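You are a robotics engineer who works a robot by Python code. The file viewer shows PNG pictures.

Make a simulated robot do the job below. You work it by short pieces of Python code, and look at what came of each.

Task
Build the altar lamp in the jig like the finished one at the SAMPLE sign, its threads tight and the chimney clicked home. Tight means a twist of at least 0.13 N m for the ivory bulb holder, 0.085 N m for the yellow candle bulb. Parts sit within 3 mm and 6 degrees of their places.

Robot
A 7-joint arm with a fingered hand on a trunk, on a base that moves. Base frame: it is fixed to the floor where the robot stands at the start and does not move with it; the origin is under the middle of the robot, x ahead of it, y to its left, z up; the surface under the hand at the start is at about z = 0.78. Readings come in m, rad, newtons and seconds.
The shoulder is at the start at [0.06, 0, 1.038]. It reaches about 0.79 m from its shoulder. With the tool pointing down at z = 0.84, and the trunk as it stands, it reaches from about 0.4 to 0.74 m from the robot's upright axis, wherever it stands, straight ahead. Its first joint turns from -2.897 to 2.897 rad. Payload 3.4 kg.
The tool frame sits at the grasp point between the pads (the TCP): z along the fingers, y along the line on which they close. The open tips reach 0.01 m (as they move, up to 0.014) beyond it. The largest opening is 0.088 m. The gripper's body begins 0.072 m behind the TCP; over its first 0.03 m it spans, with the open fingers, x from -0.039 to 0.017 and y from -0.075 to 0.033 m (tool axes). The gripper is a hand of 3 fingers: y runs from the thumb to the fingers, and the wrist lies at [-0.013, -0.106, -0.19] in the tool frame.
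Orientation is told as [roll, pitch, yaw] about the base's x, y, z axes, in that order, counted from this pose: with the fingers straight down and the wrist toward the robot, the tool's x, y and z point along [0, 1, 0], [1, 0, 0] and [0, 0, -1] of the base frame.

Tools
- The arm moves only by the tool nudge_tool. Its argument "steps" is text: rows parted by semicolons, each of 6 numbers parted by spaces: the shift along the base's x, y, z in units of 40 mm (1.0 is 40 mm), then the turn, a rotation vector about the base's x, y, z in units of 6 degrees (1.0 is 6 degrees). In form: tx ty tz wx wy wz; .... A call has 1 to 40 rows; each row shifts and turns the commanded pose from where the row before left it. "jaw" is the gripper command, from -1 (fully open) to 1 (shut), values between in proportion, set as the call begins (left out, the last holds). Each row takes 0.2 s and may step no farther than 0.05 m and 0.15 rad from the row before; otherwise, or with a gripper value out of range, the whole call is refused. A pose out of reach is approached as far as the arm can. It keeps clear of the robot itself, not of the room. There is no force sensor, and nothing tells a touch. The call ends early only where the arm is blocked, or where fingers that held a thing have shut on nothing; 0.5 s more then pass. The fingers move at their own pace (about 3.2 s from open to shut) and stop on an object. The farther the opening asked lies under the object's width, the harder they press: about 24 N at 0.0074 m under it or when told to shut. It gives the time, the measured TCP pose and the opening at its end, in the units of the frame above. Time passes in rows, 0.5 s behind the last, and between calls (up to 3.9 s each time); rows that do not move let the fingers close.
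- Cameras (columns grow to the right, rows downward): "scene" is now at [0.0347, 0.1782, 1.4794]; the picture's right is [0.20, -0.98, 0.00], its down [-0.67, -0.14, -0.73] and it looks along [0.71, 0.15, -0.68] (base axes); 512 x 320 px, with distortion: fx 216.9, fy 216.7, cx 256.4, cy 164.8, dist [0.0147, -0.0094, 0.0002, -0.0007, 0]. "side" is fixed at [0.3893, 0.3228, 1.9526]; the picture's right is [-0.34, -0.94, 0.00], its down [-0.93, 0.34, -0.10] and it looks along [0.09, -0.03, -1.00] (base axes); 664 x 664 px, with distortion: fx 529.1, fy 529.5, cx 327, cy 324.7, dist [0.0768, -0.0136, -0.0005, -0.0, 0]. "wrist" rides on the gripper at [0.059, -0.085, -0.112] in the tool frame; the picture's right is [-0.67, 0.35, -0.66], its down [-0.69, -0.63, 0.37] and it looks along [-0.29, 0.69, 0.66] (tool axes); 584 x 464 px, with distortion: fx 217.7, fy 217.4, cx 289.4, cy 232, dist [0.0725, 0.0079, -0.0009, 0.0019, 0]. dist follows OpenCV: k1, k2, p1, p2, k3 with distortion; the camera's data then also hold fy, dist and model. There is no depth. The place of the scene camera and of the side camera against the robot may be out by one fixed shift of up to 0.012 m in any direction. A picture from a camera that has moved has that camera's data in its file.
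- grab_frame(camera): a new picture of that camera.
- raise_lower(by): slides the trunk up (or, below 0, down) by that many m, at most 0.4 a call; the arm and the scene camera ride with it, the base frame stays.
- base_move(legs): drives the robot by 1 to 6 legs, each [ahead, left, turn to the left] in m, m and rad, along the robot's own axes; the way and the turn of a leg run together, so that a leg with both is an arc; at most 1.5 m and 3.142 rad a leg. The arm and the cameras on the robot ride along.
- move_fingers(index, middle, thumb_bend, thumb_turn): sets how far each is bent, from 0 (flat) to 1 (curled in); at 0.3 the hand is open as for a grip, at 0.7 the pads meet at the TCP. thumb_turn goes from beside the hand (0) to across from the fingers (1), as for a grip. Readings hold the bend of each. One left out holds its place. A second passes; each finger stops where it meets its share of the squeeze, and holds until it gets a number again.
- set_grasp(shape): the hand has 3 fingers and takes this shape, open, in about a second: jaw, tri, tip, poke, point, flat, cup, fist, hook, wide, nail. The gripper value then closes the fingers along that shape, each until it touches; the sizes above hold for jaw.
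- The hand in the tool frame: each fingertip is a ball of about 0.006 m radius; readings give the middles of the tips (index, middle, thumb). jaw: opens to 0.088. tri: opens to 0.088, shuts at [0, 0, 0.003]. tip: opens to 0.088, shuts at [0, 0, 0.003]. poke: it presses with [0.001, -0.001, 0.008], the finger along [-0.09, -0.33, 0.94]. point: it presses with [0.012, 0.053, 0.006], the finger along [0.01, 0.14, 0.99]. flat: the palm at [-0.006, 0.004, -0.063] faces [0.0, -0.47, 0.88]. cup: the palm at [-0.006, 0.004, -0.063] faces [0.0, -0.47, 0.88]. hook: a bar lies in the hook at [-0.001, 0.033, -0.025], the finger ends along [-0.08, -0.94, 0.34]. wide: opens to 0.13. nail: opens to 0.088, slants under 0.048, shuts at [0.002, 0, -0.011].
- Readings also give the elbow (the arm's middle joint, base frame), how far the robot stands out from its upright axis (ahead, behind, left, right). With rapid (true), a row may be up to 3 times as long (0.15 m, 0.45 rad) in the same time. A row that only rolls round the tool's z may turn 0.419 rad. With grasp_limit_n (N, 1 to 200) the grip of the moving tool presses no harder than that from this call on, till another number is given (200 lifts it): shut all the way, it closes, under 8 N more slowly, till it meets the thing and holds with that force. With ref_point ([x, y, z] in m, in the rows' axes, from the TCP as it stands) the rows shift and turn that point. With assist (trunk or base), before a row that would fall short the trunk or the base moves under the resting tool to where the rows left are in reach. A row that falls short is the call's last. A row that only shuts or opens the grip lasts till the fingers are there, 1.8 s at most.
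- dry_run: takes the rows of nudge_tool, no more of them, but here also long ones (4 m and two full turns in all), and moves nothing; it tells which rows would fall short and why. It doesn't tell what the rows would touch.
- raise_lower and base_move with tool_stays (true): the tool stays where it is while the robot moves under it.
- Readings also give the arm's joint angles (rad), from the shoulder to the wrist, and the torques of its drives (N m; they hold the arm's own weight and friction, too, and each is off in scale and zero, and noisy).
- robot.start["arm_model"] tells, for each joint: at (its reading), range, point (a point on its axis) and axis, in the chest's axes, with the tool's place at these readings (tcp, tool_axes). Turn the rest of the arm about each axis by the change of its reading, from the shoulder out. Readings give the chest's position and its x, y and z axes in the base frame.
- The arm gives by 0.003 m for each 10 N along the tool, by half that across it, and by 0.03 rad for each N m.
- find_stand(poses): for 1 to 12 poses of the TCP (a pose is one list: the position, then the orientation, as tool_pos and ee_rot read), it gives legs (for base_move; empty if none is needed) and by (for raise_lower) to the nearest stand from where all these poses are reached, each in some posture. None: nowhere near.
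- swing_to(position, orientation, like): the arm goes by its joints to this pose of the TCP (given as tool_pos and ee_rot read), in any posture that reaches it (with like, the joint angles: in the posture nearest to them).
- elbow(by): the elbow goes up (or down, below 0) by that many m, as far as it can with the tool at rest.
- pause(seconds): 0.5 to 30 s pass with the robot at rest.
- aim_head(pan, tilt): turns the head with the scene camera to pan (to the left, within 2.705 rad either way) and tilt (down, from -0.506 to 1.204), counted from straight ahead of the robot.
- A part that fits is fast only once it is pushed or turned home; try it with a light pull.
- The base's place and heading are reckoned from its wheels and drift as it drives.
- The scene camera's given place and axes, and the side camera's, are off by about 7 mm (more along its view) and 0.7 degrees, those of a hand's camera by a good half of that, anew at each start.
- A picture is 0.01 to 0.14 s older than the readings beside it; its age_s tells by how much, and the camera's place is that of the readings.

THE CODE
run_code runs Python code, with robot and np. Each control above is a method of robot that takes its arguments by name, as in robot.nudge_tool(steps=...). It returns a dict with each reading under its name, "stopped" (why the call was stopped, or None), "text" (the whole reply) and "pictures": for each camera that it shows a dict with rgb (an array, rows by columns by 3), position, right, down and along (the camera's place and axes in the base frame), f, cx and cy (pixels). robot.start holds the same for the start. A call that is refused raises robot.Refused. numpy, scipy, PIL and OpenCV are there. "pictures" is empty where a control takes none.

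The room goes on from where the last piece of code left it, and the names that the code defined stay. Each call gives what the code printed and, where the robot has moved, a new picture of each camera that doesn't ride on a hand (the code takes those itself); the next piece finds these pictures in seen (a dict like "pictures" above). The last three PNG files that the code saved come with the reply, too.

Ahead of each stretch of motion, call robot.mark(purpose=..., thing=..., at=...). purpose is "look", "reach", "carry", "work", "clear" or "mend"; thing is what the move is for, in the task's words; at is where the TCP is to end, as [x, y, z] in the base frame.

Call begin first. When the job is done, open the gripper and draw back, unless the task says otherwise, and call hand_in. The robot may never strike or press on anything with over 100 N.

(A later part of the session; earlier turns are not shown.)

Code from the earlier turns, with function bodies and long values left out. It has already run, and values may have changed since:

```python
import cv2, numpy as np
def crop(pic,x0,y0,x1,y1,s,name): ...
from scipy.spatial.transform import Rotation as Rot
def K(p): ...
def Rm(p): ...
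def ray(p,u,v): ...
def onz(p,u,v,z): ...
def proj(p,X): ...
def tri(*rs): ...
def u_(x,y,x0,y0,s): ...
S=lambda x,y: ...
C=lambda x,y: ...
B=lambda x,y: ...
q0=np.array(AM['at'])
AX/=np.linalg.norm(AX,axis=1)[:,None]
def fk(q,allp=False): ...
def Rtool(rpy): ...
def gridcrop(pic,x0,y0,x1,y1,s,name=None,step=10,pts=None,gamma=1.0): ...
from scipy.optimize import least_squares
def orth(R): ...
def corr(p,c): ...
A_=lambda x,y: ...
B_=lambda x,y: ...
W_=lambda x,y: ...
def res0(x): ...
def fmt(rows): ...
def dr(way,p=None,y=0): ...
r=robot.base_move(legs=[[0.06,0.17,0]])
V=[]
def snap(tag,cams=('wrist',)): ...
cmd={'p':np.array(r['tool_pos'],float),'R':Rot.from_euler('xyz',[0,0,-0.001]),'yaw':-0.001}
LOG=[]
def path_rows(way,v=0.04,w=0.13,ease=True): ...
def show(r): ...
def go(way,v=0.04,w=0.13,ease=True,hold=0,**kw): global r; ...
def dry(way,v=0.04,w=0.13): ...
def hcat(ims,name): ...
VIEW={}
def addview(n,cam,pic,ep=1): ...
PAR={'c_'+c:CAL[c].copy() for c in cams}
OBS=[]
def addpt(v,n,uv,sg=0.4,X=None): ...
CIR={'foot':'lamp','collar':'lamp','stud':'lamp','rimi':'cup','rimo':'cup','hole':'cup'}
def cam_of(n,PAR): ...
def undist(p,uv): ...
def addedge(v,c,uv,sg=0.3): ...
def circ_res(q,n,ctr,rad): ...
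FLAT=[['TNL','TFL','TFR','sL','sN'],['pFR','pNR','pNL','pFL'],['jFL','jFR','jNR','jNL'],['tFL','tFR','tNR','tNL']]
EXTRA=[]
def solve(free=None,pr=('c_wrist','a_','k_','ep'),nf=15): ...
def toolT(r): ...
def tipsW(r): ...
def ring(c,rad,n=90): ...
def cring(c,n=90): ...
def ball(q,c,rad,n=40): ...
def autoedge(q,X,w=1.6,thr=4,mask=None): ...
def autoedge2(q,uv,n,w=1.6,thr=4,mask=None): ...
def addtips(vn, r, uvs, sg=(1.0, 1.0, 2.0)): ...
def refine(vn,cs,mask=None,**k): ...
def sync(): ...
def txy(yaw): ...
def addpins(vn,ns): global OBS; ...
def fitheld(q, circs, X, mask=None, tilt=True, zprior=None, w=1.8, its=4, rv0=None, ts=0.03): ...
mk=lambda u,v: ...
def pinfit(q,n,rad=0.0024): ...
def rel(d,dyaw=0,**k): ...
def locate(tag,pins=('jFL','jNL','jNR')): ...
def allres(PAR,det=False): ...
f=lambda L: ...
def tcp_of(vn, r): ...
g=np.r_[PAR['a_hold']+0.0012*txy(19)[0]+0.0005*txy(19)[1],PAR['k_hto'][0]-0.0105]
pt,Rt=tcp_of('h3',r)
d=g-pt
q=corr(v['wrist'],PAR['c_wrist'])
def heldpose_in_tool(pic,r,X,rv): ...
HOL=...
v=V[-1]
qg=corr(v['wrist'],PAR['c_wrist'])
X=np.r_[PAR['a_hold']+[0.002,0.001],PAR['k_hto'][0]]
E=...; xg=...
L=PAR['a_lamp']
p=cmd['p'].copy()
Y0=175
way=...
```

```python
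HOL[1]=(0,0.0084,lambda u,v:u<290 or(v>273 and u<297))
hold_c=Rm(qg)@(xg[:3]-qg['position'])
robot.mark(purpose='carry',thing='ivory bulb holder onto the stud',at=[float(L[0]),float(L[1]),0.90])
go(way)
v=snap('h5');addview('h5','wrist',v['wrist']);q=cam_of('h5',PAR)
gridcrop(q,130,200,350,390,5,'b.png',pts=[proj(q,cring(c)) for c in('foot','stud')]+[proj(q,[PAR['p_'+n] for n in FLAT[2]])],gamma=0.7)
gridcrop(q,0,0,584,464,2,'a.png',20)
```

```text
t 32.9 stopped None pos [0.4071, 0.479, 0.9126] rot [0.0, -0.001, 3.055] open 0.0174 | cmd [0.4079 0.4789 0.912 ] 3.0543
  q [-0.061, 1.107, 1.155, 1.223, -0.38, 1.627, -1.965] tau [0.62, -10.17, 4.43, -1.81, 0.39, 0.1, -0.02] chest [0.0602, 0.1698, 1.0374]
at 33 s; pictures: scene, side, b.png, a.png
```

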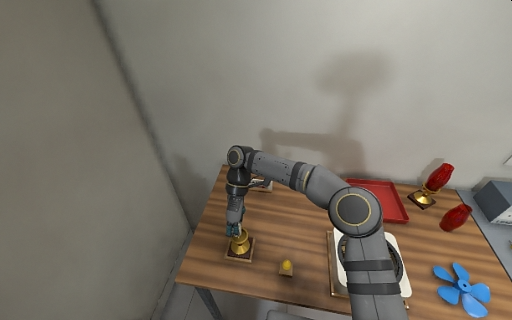

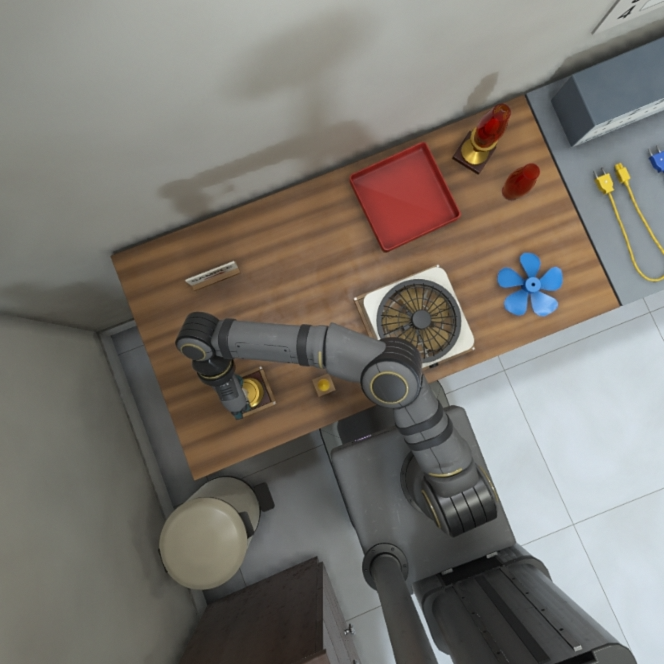

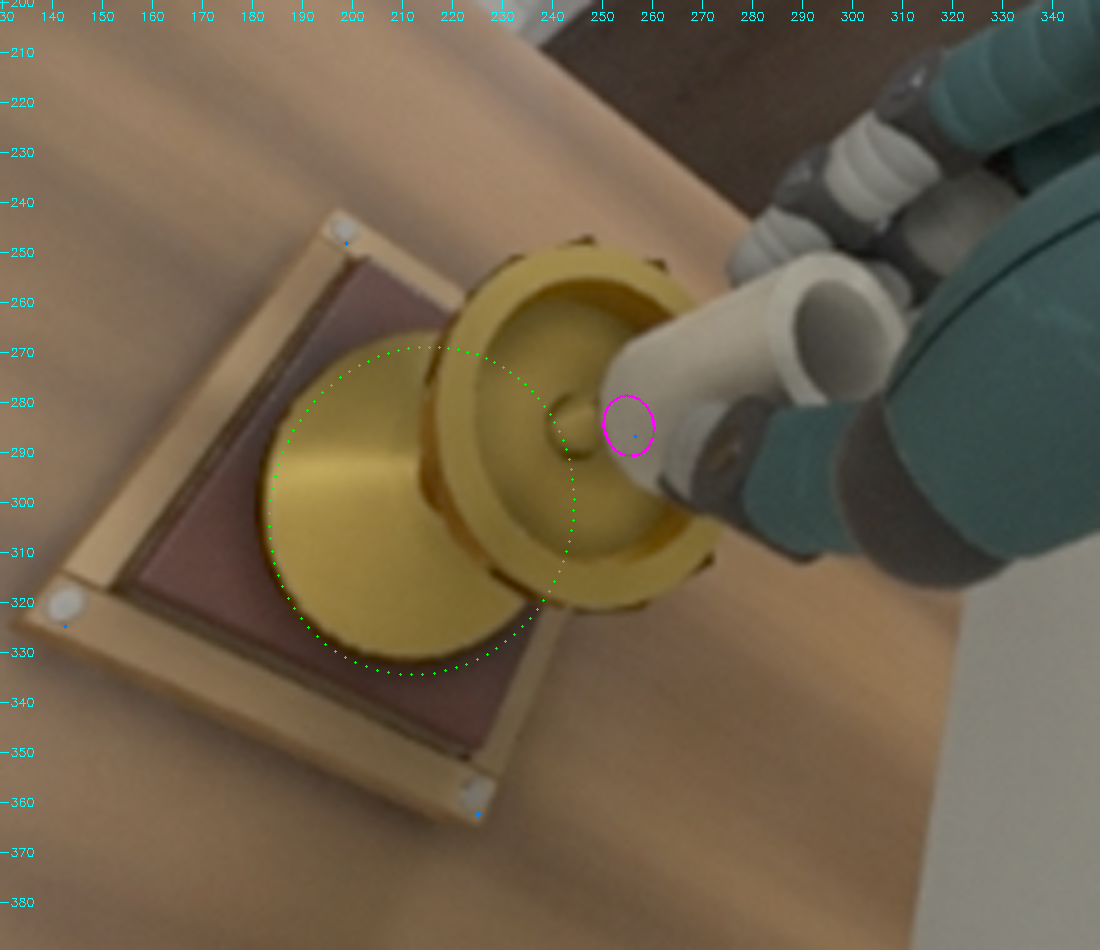

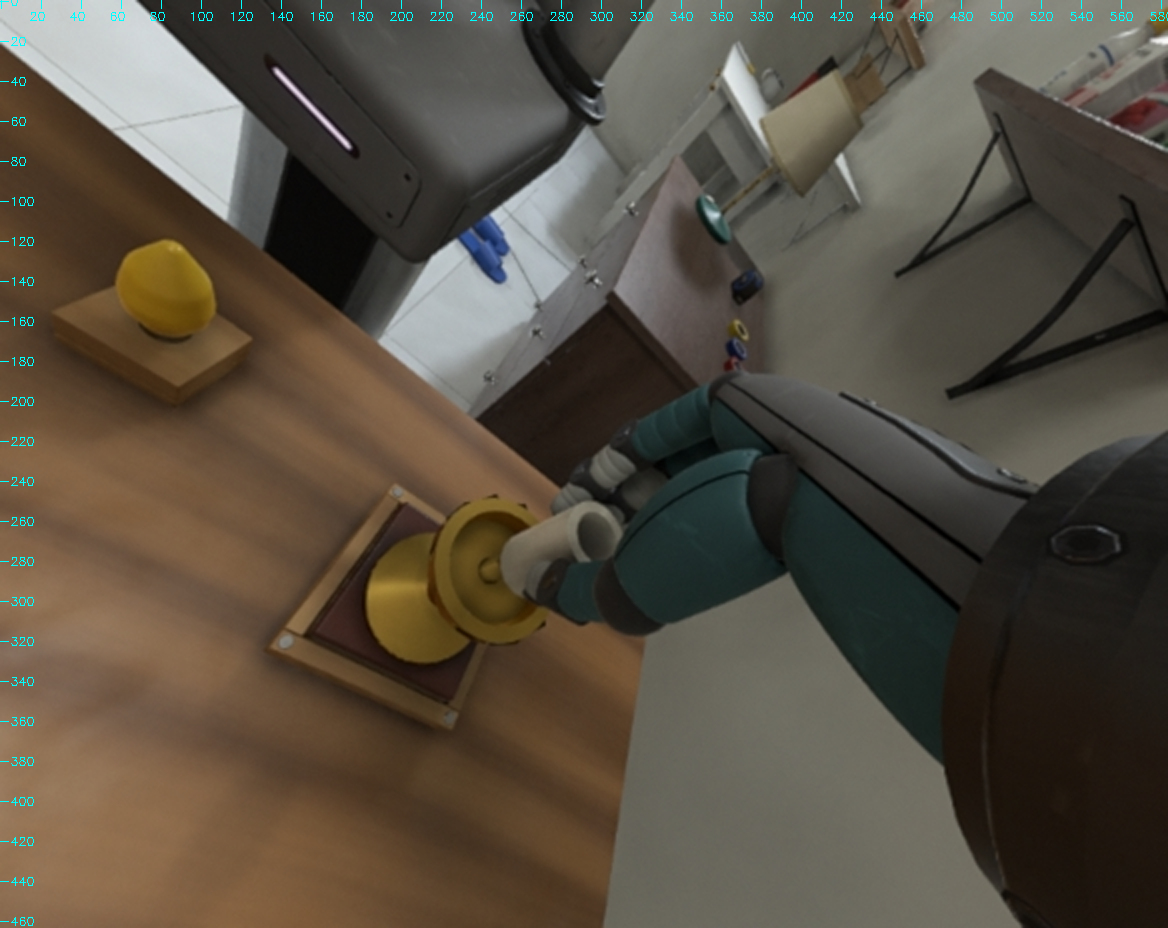

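```python
f=lambda x,y:u_(x,y,130,200,5)
for n,xy in dict(jNR=(343,230),jFR=(66,603),jFL=(474,795)).items(): addpt('h5',n,f(*xy),0.3)
solve(free=['v_h5'],pr='v_');addpins('h5',['jNR','jFR','jFL'])
PAR.update(a_cup2=PAR['a_lamp'].copy(),k_rimi2=np.array([.870,.0228]),k_rimo2=np.array([.870,.0284]));CIR.update(rimi2='cup2',rimo2='cup2')
EXTRA.append(lambda PAR,Q:np.r_[(PAR['k_rimi2'][0]-PAR['k_rimo2'][0])/.0002,(PAR['k_rimi2'][1]-PAR['k_rimi'][1])/.0001,(PAR['k_rimo2'][1]-PAR['k_rimo'][1])/.0001,(PAR['a_cup2']-PAR['a_lamp'])/.0008])
refine('h5',['rimi2','rimo2'],mask=lambda u,v:not(u>252 and 260<v<306),w=2)
refine('c5',['rimi2','rimo2'],mask=lambda u,v:u<287 and v<298,w=2)
solve(pr=('c_w','a_','k_','v_h5','v_c','p_j'))
q=cam_of('h5',PAR);Xh=q['position']+Rm(q).T@hold_c;print(Xh)
xh,sg,E=fitheld(q,HOL,Xh,w=2.8,ts=0.1);print(xh,sg)
xh,sg,E=fitheld(q,[(0,0.0125,lambda u,v:v<270 or u<290),(0,0.0084,lambda u,v:not(u>299 and v>273)),HOL[2]],xh[:3],rv0=xh[3:],w=1.6,ts=0.1);print(xh,sg)
bot=xh[:3]+Rot.from_rotvec([xh[3],xh[4],0]).apply([0,0,-0.04]);print('bottom',bot,tcp_of('h5',r)[0])
gridcrop(q,200,235,320,335,9,'b.png',gamma=0.7,pts=E+[proj(q,cring(c,40)) for c in('rimi2','stud')]+[proj(q,ring(np.r_[PAR['a_lamp'],PAR['k_rimi2'][0]-0.0098],0.005,30))])
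```

```text
cost 176.38933048916294 1352
v_h5 [ 0.0025  0.0019  0.0004  0.0009 -0.0006  0.0009] +- [0.3 0.3 0.6 1.9 1.8 1.7]
h5 jNR (array([198.592 , 245.3981]), 0.0022, 29) [198.3583 245.5445]
h5 jFR (array([142.5472, 320.2996]), 0.0023, 44) [142.6399 320.5556]
h5 jFL (array([224.6366, 358.5602]), 0.0023, 20) [224.5611 358.478 ]
cost 244.2745455277571 1445
c_wrist [-0.0015  0.0013 -0.0009  0.0024 -0.0005 -0.002 ] +- [0.6 0.6 0.8 1.7 1.5 1.6]
p_jFL [0.4464 0.5205 0.7949] +- [0.5 0.5 1.1]
p_jFR [0.4494 0.4386 0.7951] +- [0.5 0.5 1.1]
p_jNR [0.3676 0.4355 0.7952] +- [0.5 0.6 1.1]
p_jNL [0.3647 0.5174 0.7952] +- [0.5 0.6 1.1]
a_lamp [0.4071 0.478 ] +- [0.5 0.5]
a_cup [0.5122 0.5951] +- [0.7 0.6]
k_foot [0.8075 0.0307] +- [1.3 0.1]
k_collar [0.8586 0.0142] +- [1.2 0.1]
k_stud [0.8756 0.0047] +- [1.3 0.1]
k_rimi [0.7915 0.0228] +- [1.1 0.1]
k_rimo [0.7916 0.0285] +- [1.1 0.1]
k_hole [0.7817 0.0055] +- [1.1 0. ]
v_cpre [-0.0002 -0.0001 -0.0013 -0.0006 -0.      0.0002] +- [0.4 0.4 0.4 1.8 1.7 1.5]
v_cdown [-0.0003 -0.     -0.0004 -0.0004 -0.0006 -0.    ] +- [0.4 0.4 0.5 1.7 1.8 1.8]
v_cover [-0.0005 -0.0004  0.0004 -0.0005  0.0004  0.0007] +- [0.4 0.4 0.5 1.8 1.7 1.5]
v_cnear [ 0.0012  0.0009  0.0004  0.0006 -0.0008 -0.0005] +- [0.4 0.4 0.5 1.8 1.8 1.4]
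v_c3 [ 0.0009 -0.0006  0.0014 -0.0002 -0.0007 -0.0003] +- [0.4 0.4 0.5 1.7 1.8 1.4]
v_c4 [-0.0007 -0.0004  0.      0.0003 -0.0004 -0.0007] +- [0.4 0.4 0.4 1.7 1.8 1.5]
v_c5 [-0.0009 -0.0009 -0.0007  0.0027 -0.0004 -0.0004] +- [0.4 0.4 0.4 2.2 1.7 1.4]
a_hold [0.7357 0.3909] +- [1.  0.7]
k_hto [0.8197 0.0125] +- [1.2 0.1]
k_hti [0.8196 0.0084] +- [1.2 0.1]
k_hb [0.7796 0.0121] +- [1.3 0.1]
v_h5 [ 0.0005  0.0013  0.     -0.0005 -0.0008  0.0011] +- [0.8 0.9 0.5 1.7 1.8 1.6]
a_cup2 [0.4078 0.4778] +- [0.5 0.5]
k_rimi2 [0.8713 0.0228] +- [1.  0.1]
k_rimo2 [0.8711 0.0287] +- [1.  0.1]
[0.4091 0.4797 0.9232]
[0.4086 0.481  0.9241 0.0201 0.0057] [0.0004 0.0002 0.0004 0.0043 0.0052]
[ 0.4086  0.4809  0.9242  0.0238 -0.    ] [0.0003 0.0002 0.0003 0.0039 0.0043]
bottom [0.4086 0.4818 0.8842] [0.4076 0.4803 0.9126]
at 33 s; pictures: b.png
```

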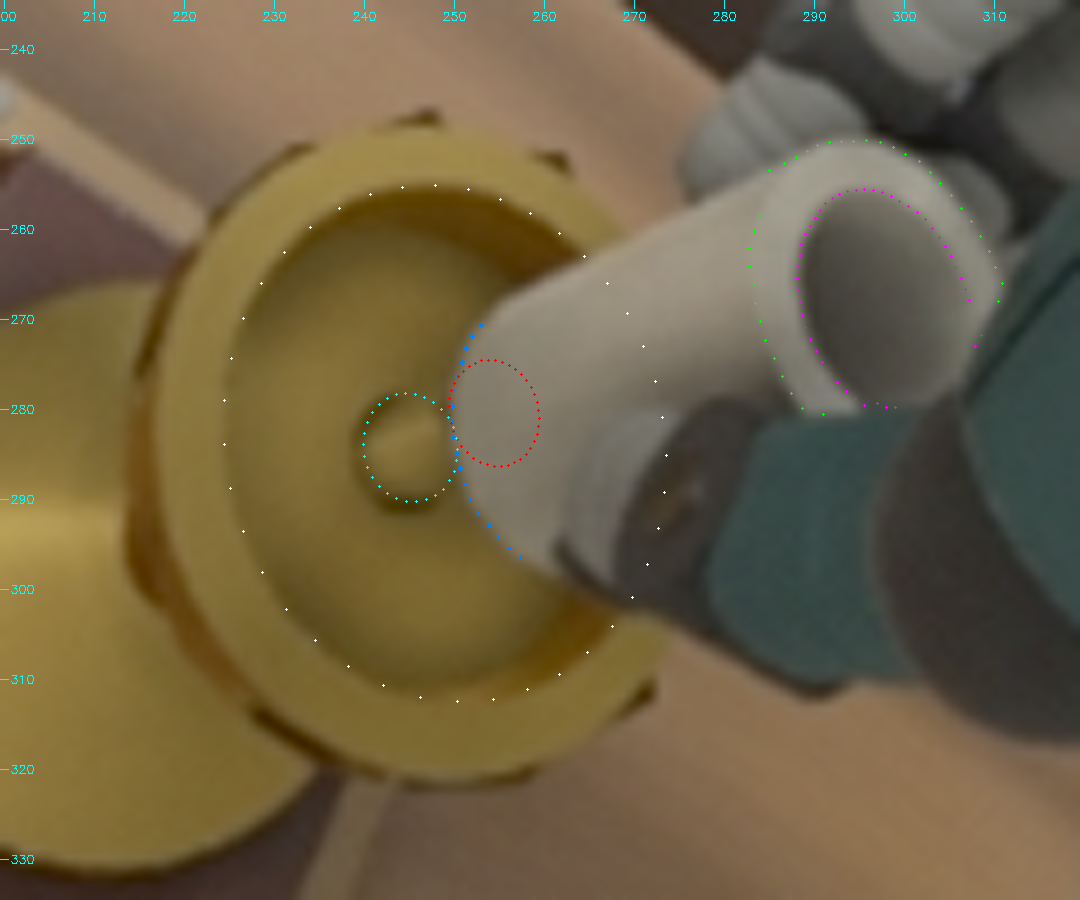

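```python
HOL=[(0,0.0125,lambda u,v:(v<268 or u<288) and v<277),(0,0.0084,lambda u,v:not(u>297 and v>271)),(-0.040,0.0121,lambda u,v:u<257 and v>271)]
def holdpose(q,save=None,w=2.0):
    global hold_c,hold_a
    Xh=q['position']+Rm(q).T@hold_c;a=Rm(q).T@hold_a
    xh,sg,E=fitheld(q,HOL,Xh,w=w,ts=0.1,rv0=(-a[1],a[0]))
    a=Rot.from_rotvec([xh[3],xh[4],0]).apply([0,0,1]);hold_c=Rm(q)@(xh[:3]-q['position']);hold_a=Rm(q)@a
    bot=xh[:3]-0.04*a;print('holder top',xh,'bottom',bot,'off',bot[:2]-PAR['a_lamp'],'in cam',hold_c)
    if save: gridcrop(q,205,230,325,330,9,save,gamma=0.7,pts=E+[proj(q,cring(c,40)) for c in('rimi2',)])
    return xh,bot
hold_c=Rm(q)@(xh[:3]-q['position']);hold_a=Rm(q)@Rot.from_rotvec([xh[3],xh[4],0]).apply([0,0,1])
xh,bot=holdpose(q)
d=np.r_[PAR['a_lamp']-bot[:2],PAR['k_stud'][0]+0.002-bot[2]];print(d)
p=cmd['p'].copy()
go([[*(p+d*[1,1,0.6]),Y0],[*(p+d),Y0]],v=0.003)
def locate(tag,pins=None,quiet=True):
    v=snap(tag);addview(tag,'wrist',v['wrist']);q=cam_of(tag,PAR)
    if pins is None:
        pins=[n for n in FLAT[2] if (lambda u,v:u<228 or (v>345 and u<275))(*proj(q,PAR['p_'+n])[0])]
    for it in range(2):
        q=cam_of(tag,PAR)
        for n in pins:
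            o=pinfit(q,n)
            OBS[:]=[x for x in OBS if not(x[0]==tag and x[1]==n)]
            if o is not None and 0.0018<o[1]<0.0028: addpt(tag,n,o[0],0.2)
        ob=[x for x in OBS if x[0]==tag]
        def rs(x):
            d=dict(PAR);d['v_'+tag]=x;q=cam_of(tag,d)
            return np.concatenate([(proj(q,PAR['p_'+o[1]])[0]-o[2])/o[3] for o in ob]+[x/np.repeat([.0009,.0018],3)])
        s=least_squares(rs,PAR['v_'+tag],x_scale=.001);PAR['v_'+tag]=s.x
    print('pins',[o[1] for o in ob],'cost %.1f'%s.cost,'v',s.x,'TCP',tcp_of(tag,r)[0])
    return cam_of(tag,PAR)
q=locate('h6');xh,bot=holdpose(q,'b.png')
```

```text
holder top [0.409  0.4806 0.9246 0.0206 0.0029] bottom [0.4089 0.4814 0.8847] off [0.0018 0.0035] in cam [0.0057 0.0235 0.1415]
[-0.0018 -0.0035 -0.0071]
t 34.2 stopped None pos [0.406, 0.4749, 0.9026] rot [0.0, -0.001, 3.053] open 0.0187 | cmd [0.406  0.4754 0.9049] 3.0543
  q [-0.042, 1.108, 1.15, 1.26, -0.386, 1.6, -1.972] tau [0.41, -10.68, 4.82, -1.8, 0.43, 0.2, 0.07] chest [0.0602, 0.1698, 1.0374]
pins ['jFL', 'jFR', 'jNR'] cost 1.8 v [ 0.0001  0.0003  0.0002  0.0007 -0.0003  0.0021] TCP [0.406  0.4753 0.9028]
holder top [ 0.4074  0.4754  0.9166  0.0243 -0.005 ] bottom [0.4076 0.4764 0.8767] off [ 0.0005 -0.0016] in cam [0.0055 0.023  0.1413]
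at 34 s; pictures: scene, side, b.png
```

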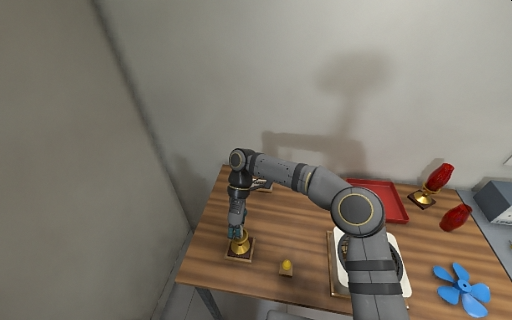

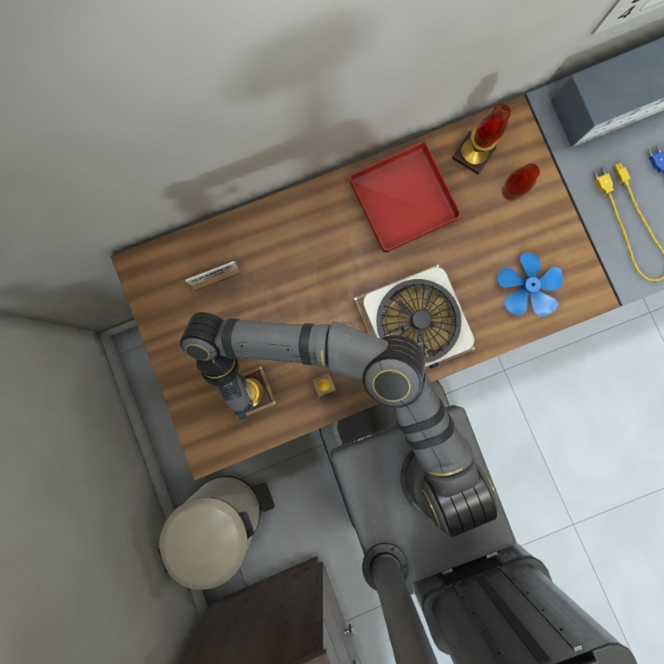

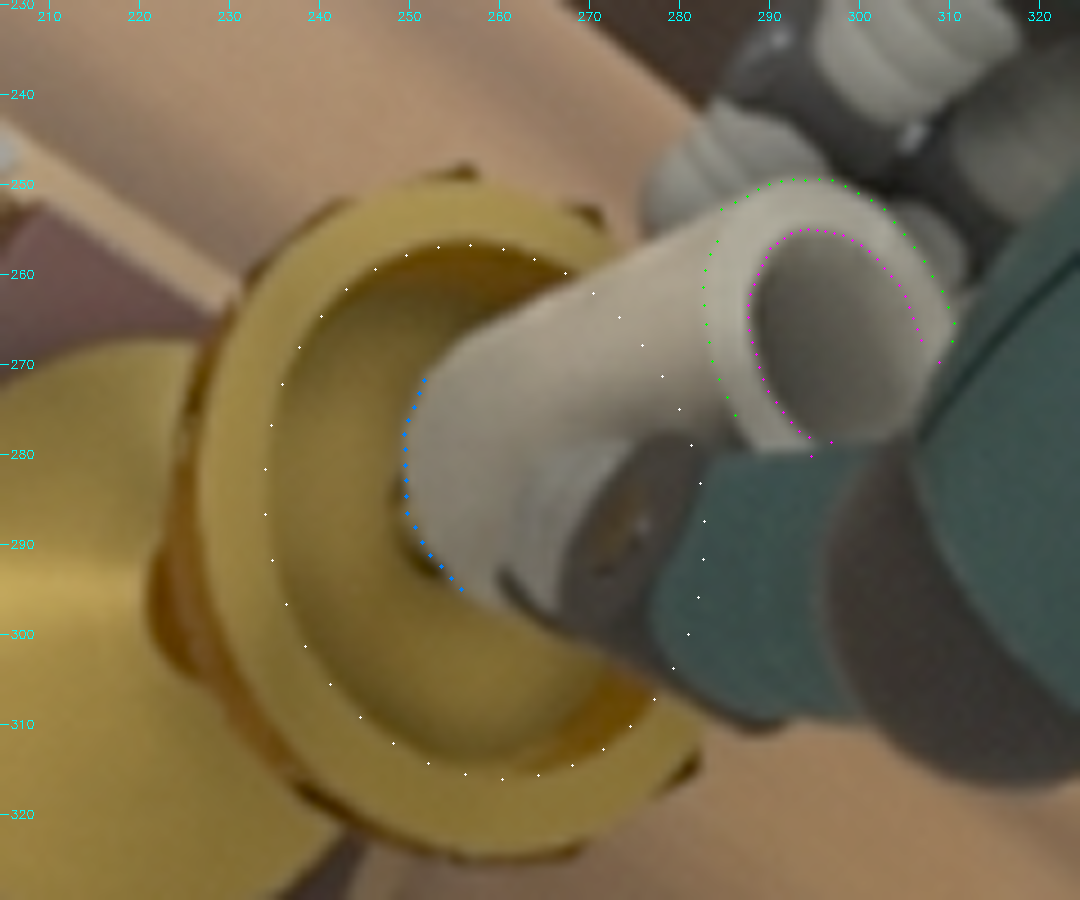

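```python
cs=[];rs_=[]
for x in V:
    p_,R_=toolT(x['r']);cs.append(R_.T@(x['wrist']['position']-p_));rs_.append(R_.T@Rm(x['wrist']).T)
print(np.mean(cs,0),np.std(cs,0),np.array(cs)[3])
CT=np.array([0.059,-0.085,-0.112]);CR=orth(np.mean(rs_,0))
def tcp_of(vn,r=None):
    pic=VIEW[vn][1];q0_=corr(pic,PAR['c_wrist']);q=cam_of(vn,PAR);M=Rm(q).T@Rm(q0_)
    R=orth(Rm(pic)).T@CR.T;p=pic['position']-R@CT
    return q['position']+M@(p-q0_['position']),M@R
print(tcp_of('h5')[0],tcp_of('h6')[0])
p=cmd['p'].copy()
go([[*(p+[-0.0003,0.0011,0]),Y0],[*(p+[-0.0003,0.0012,-0.0045]),Y0]],v=0.0013)
q=locate('h7');xh,bot=holdpose(q,'b.png')
```

```text
[ 0.0578 -0.0852 -0.1118] [0.0008 0.0007 0.0006] [ 0.0571 -0.0854 -0.1123]
[0.4077 0.48   0.9118] [0.4062 0.4753 0.9036]
t 35.7 stopped None pos [0.4042, 0.4768, 0.8988] rot [0.001, -0.001, 3.053] open 0.0198 | cmd [0.4057 0.4766 0.9004] 3.0543
  q [-0.051, 1.117, 1.143, 1.257, -0.389, 1.593, -1.972] tau [-0.49, -9.79, 4.4, -1.55, 0.51, 0.13, -0.08] chest [0.0603, 0.1697, 1.0374]
pins ['jFL', 'jFR', 'jNR'] cost 3.1 v [-0.0006  0.0016  0.0009  0.0011  0.      0.0013] TCP [0.4056 0.4776 0.8989]
holder top [ 0.407   0.4785  0.9124 -0.033  -0.0228] bottom [0.4079 0.4771 0.8725] off [ 0.0008 -0.0008] in cam [0.0063 0.0235 0.1411]
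at 36 s; pictures: scene, side, b.png
```

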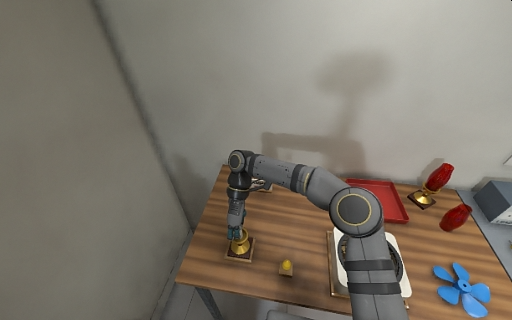

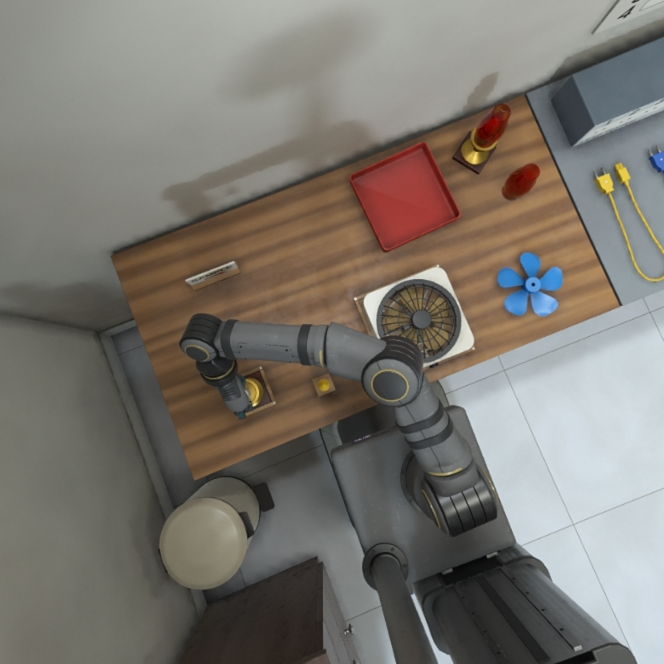

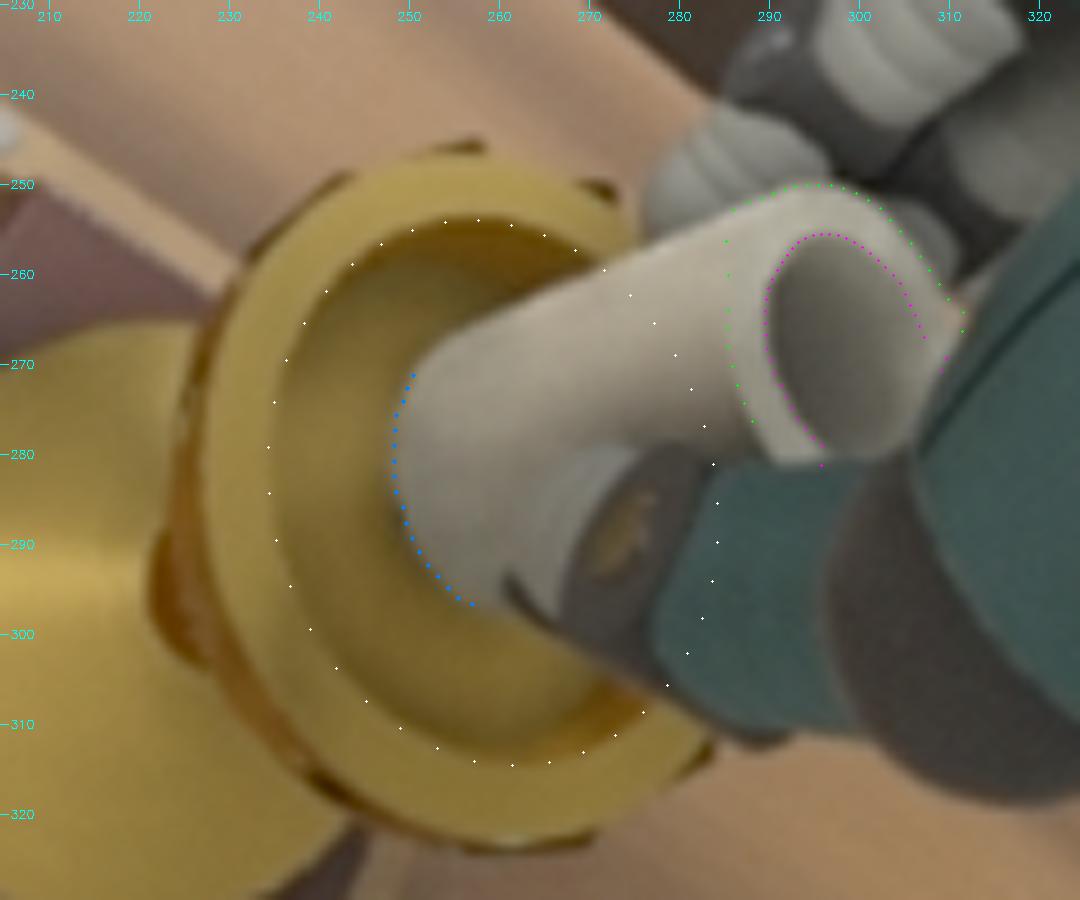

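```python
rel([0.0005,-0.0005,-0.003],v=0.0013)
q=locate('h8');xh,bot=holdpose(q,'b.png');print(r['fingertips'])
```

```text
t 37.0 stopped None pos [0.4063, 0.4776, 0.8964] rot [0.0, -0.003, 3.053] open 0.0198 | cmd [0.4062 0.4761 0.8974] 3.0543
  q [-0.049, 1.122, 1.14, 1.255, -0.391, 1.592, -1.977] tau [1.33, -10.29, 3.97, -1.72, 0.09, 0.33, -0.03] chest [0.0601, 0.1699, 1.0374]
pins ['jFL', 'jFR', 'jNR'] cost 4.3 v [-0.0008  0.0019  0.0001  0.0012  0.0002  0.0021] TCP [0.4066 0.4769 0.896 ]
holder top [0.408  0.4777 0.9091 0.0016 0.0031] bottom [0.4079 0.4777 0.8691] off [ 0.0008 -0.0002] in cam [0.0059 0.0236 0.1414]
[[0.0059, 0.0129, 0.0035], [-0.0088, 0.0138, 0.0028], [0.0008, -0.0169, 0.0021]]
at 37 s; pictures: scene, side, b.png
```

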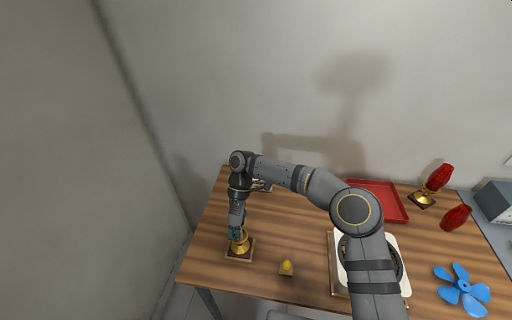

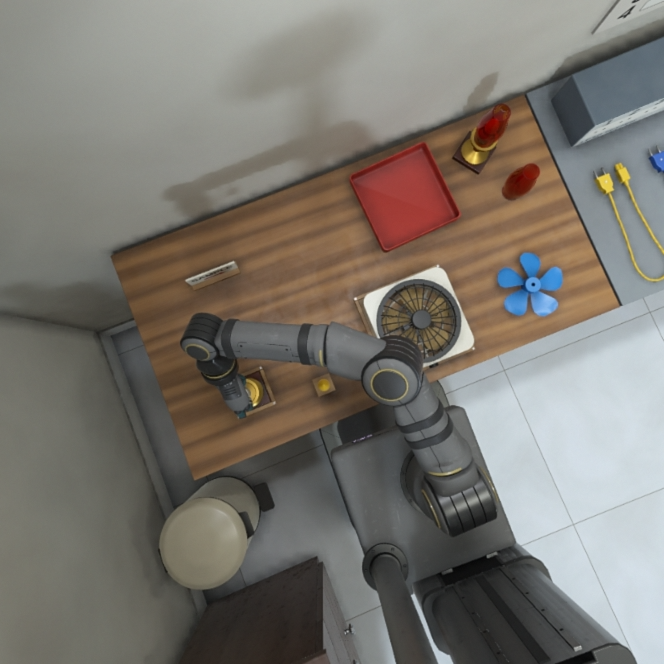

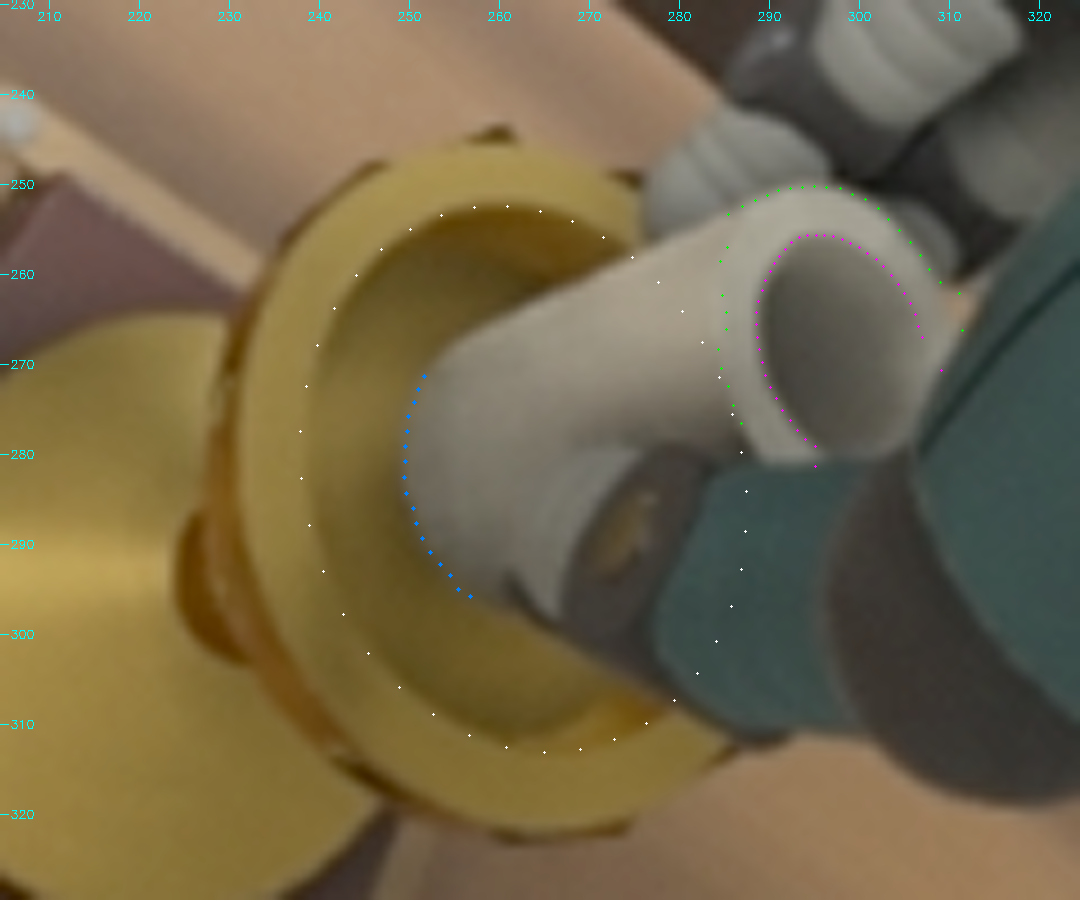

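```python
rel([0,0.0002,-0.004],v=0.0015)
q=locate('h9');xh,bot=holdpose(q,'b.png');print(r['fingertips'])
```

```text
t 38.0 stopped None pos [0.4058, 0.4748, 0.895] rot [0.0, -0.003, 3.053] open 0.0195 | cmd [0.4062 0.4763 0.8934] 3.0543
  q [-0.047, 1.124, 1.14, 1.258, -0.393, 1.588, -1.979] tau [0.81, -7.97, 2.14, -0.84, -0.55, -0.01, -0.09] chest [0.0583, 0.1697, 1.0373]
pins ['jFL', 'jFR', 'jNR'] cost 0.5 v [ 0.      0.0006  0.0006  0.0004 -0.0001  0.0003] TCP [0.4066 0.4761 0.8951]
holder top [0.4082 0.4776 0.9091 0.003  0.0049] bottom [0.408  0.4777 0.8691] off [ 0.0009 -0.0003] in cam [0.007  0.0237 0.1408]
[[0.0059, 0.0134, 0.0026], [-0.0092, 0.014, 0.0017], [0.0004, -0.0159, 0.0027]]
at 38 s; pictures: scene, side, b.png
```

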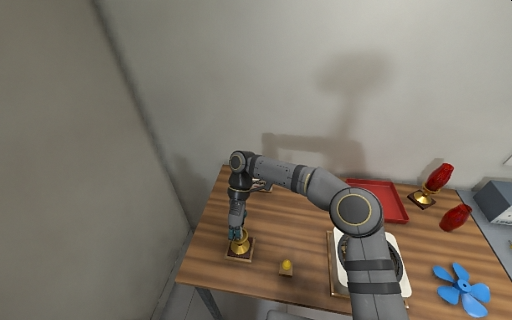

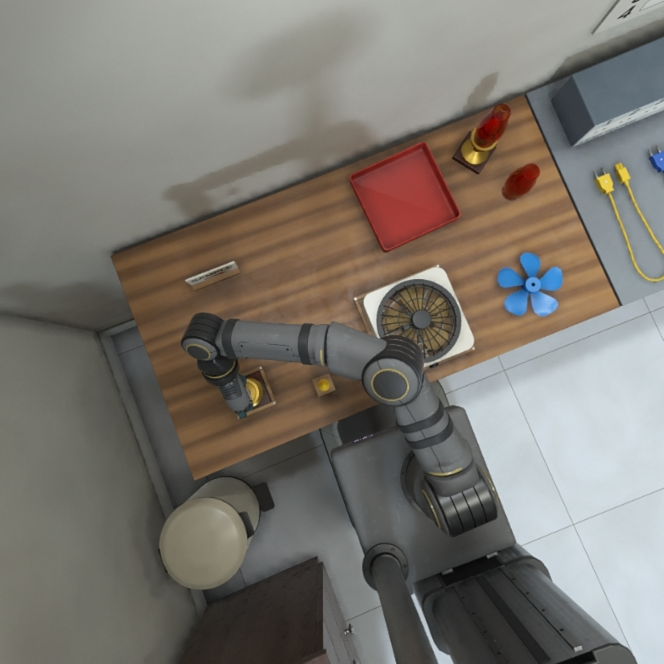

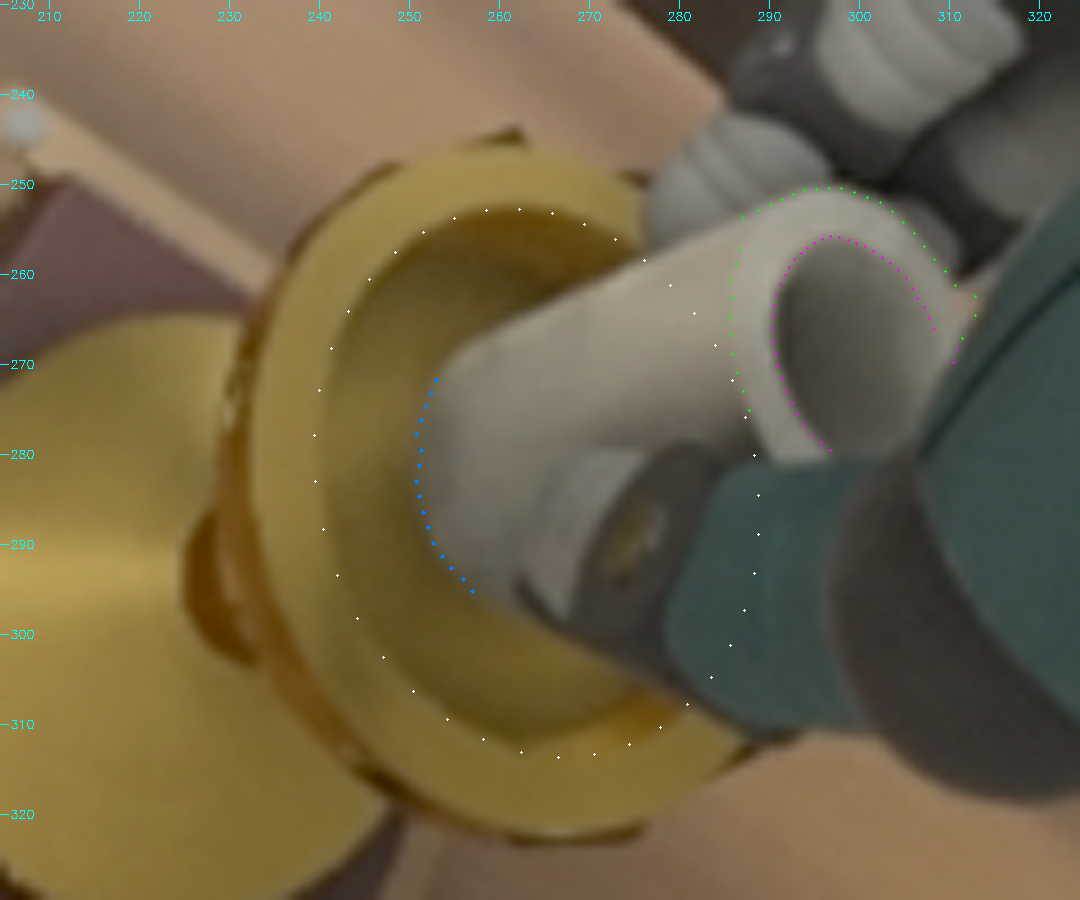

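```python
AXC=np.array([0.4075,0.4775]);OFF=np.array([0.0013,0.0011])
def onaxis(yaw,z):
    ex,ey=txy(yaw);return [*(AXC+OFF[0]*ex+OFF[1]*ey),z,yaw]
def arc(dy,dz):
    y0=np.degrees(cmd['yaw']);z0=cmd['p'][2];n=max(2,int(abs(dy)/15))
    return [onaxis(y0+dy*i/n,z0+dz*i/n) for i in range(1,n+1)]
def screw(dy,dz,w=0.14,**k): return go(arc(dy,dz),w=w,**k)
# gravity model from the free-air readings, to read the load at the tool
def greg(q):
    p,Rt,pts,axs=fk(q,True);R=np.eye(3);cols=[]
    for i in range(7):
        R=R@Rot.from_rotvec(AX[i]*(q[i]-q0[i])).as_matrix()
        for k in range(3): cols.append([axs[j]@np.cross(R[:,k],[0,0,9.81]) if j<=i else 0 for j in range(7)])
    return np.array(cols).T
SGT=np.array([.4,.35,.3,.2,.07,.09,.045])
FREE=[robot.start]+[x[2] for x in LOG[:-3]]
def fitgrav():
    global GP
    A=np.vstack([greg(np.array(x['joint angles']))/SGT[:,None] for x in FREE]);b=np.concatenate([np.array(x['joint torques'])/SGT for x in FREE])
    GP=np.linalg.solve(A.T@A+np.eye(21)/0.5**2,A.T@b);print('resid',((b-A@GP).reshape(-1,7)*SGT).std(0))
fitgrav()
def wrench(r,pr=True):
    q=np.array(r['joint angles']);p,Rt,pts,axs=fk(q,True)
    J=np.c_[np.cross(axs,p-pts),axs];e=np.array(r['joint torques'])-greg(q)@GP
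    A=J/SGT[:,None];Cv=np.linalg.inv(A.T@A+np.diag(1/np.array([10,10,20,.12,.12,.5])**2));w=Cv@A.T@(e/SGT)
    if pr:print('hand exerts F',w[:3].round(1),'M',w[3:].round(3),'sd Mz %.3f'%np.sqrt(Cv[5,5]),'e7 %.3f'%e[6])
    return w
for x in LOG[-5:]:wrench(x[2])
robot.mark(purpose='work',thing='screw the ivory bulb holder onto the stud',at=[0.4075,0.4775,0.888])
screw(-90,-0.0003);wrench(r)
q=locate('h10');xh,bot=holdpose(q,'b.png');print(r['fingertips'])
```

```text
resid [0.3416 0.3024 0.2144 0.185  0.0522 0.0734 0.043 ]
hand exerts F [-0.2 -0.4 -0.8] M [ 0.06  -0.017  0.008] sd Mz 0.075 e7 -0.040
hand exerts F [-0.5 -0.6  0.5] M [-0.002 -0.1   -0.028] sd Mz 0.075 e7 0.049
hand exerts F [-1.   0.3 -1.3] M [ 0.011 -0.007  0.104] sd Mz 0.075 e7 -0.098
hand exerts F [ 0.4 -2.  -1. ] M [ 0.073 -0.035  0.051] sd Mz 0.075 e7 -0.049
hand exerts F [ 0.2 -1.6 -8.1] M [ 0.034 -0.028  0.087] sd Mz 0.075 e7 -0.112
t 41.1 stopped None pos [0.4067, 0.4787, 0.8943] rot [-0.004, 0.0, 1.483] open 0.0195 | cmd [0.4063 0.4787 0.8931] 1.4835
  q [0.363, 0.567, 1.119, 2.054, -0.023, 0.382, -0.895] tau [1.45, -5.69, -0.02, -2.41, -0.48, -0.38, -0.12] chest [0.0587, 0.169, 1.0377]
hand exerts F [ 3.3 -2.2 -6.5] M [-0.011 -0.041 -0.07 ] sd Mz 0.088 e7 -0.143
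pins ['jFR', 'jNR', 'jNL'] cost 2.3 v [ 0.      0.0004  0.001   0.0001 -0.0006  0.0014] TCP [0.4062 0.4779 0.8945]
holder top [0.4068 0.477  0.9085 0.0007 0.001 ] bottom [0.4068 0.4771 0.8685] off [-0.0003 -0.0009] in cam [0.0066 0.0228 0.141 ]
[[0.0059, 0.0134, 0.0026], [-0.0085, 0.0137, 0.003], [0.002, -0.0158, 0.0019]]
at 41 s; pictures: scene, side, b.png
```

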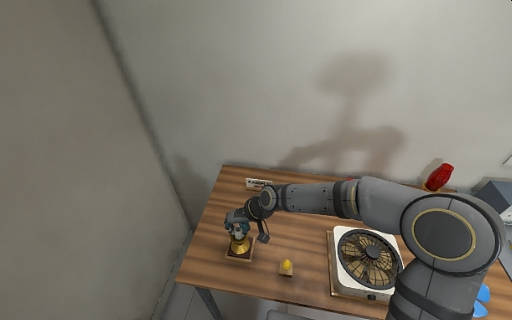

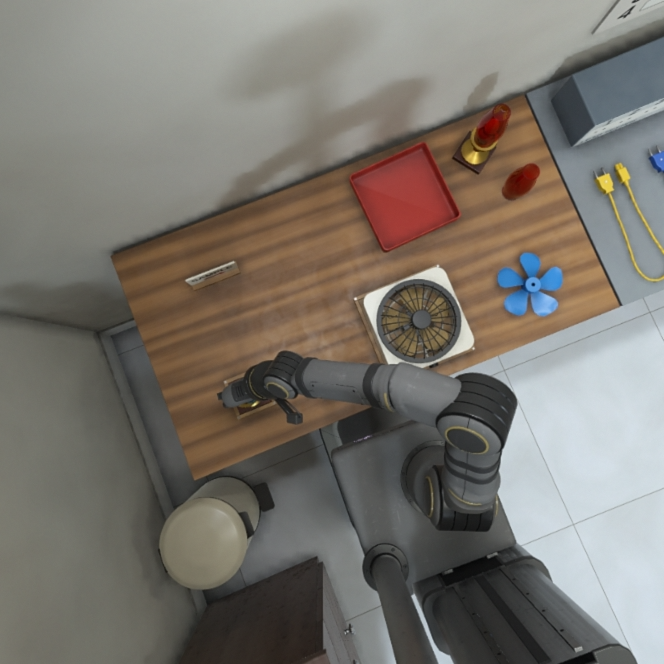

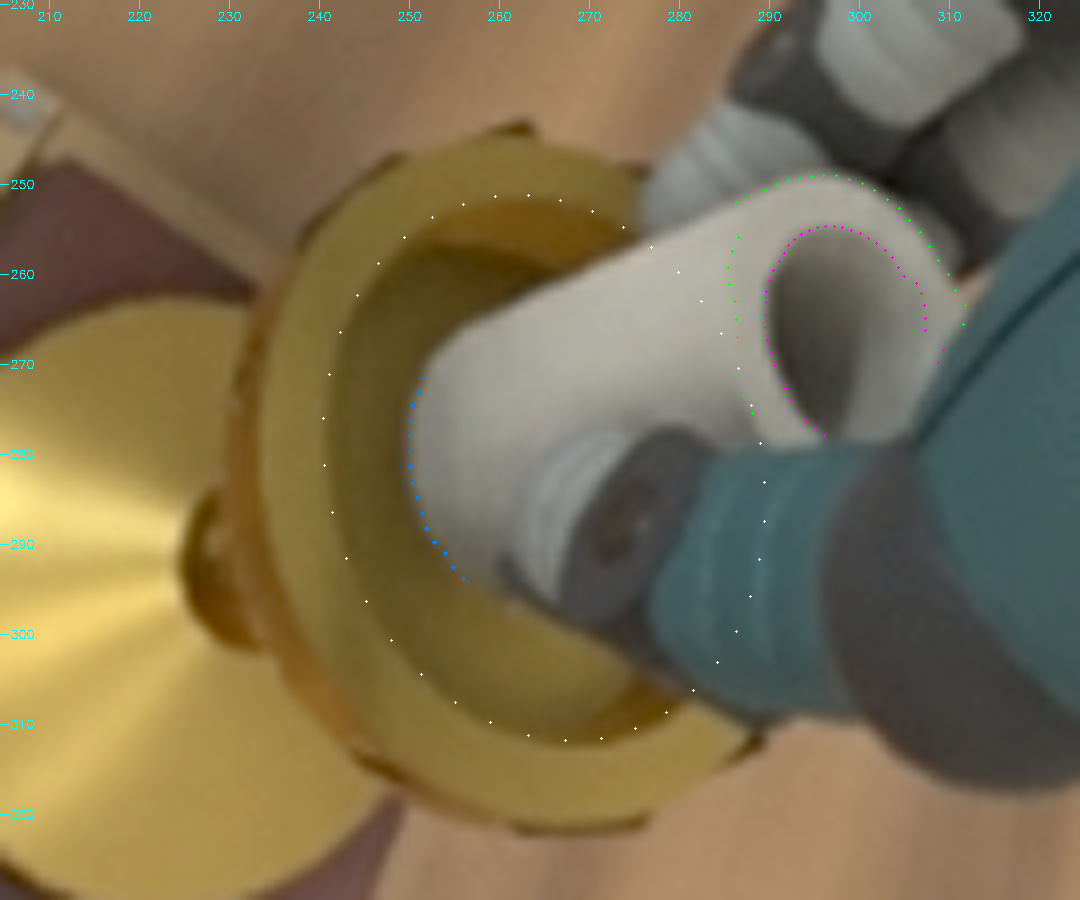

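```python
dry(arc(-200,-0.0014),w=0.14)
screw(-200,-0.0014);wrench(r)
q=locate('h11');xh,bot=holdpose(q,'b.png');print(r['fingertips'])
```

```text
every row is in reach
fingertips at the last pose, as now bent (base frame): [[0.407, 0.462, 0.887], [0.394, 0.467, 0.887], [0.417, 0.489, 0.888]]
t 46.9 stopped None pos [0.4089, 0.4747, 0.8922] rot [0.001, -0.001, -2.004] open 0.0177 | cmd [0.4082 0.476  0.8917] -2.0071
  q [-1.312, 1.009, -0.768, 1.121, 0.34, 1.81, 2.611] tau [-0.37, -7.32, -0.65, -0.8, 0.48, 0.79, -0.11] chest [0.0593, 0.1707, 1.038]
hand exerts F [-5.  -1.9 -7.4] M [-0.024  0.043 -0.02 ] sd Mz 0.071 e7 -0.130
pins ['jFL', 'jFR', 'jNL'] cost 2.0 v [-0.0004  0.0014 -0.0001  0.0008  0.0002  0.0014] TCP [0.4083 0.475  0.8928]
holder top [ 0.4084  0.4784  0.9079 -0.0027  0.0015] bottom [0.4083 0.4783 0.8679] off [0.0013 0.0003] in cam [0.0069 0.0243 0.1389]
[[0.0043, 0.0113, 0.0036], [-0.0086, 0.0126, 0.0017], [0.0003, -0.0178, 0.0033]]
at 47 s; pictures: scene, side, b.png
```

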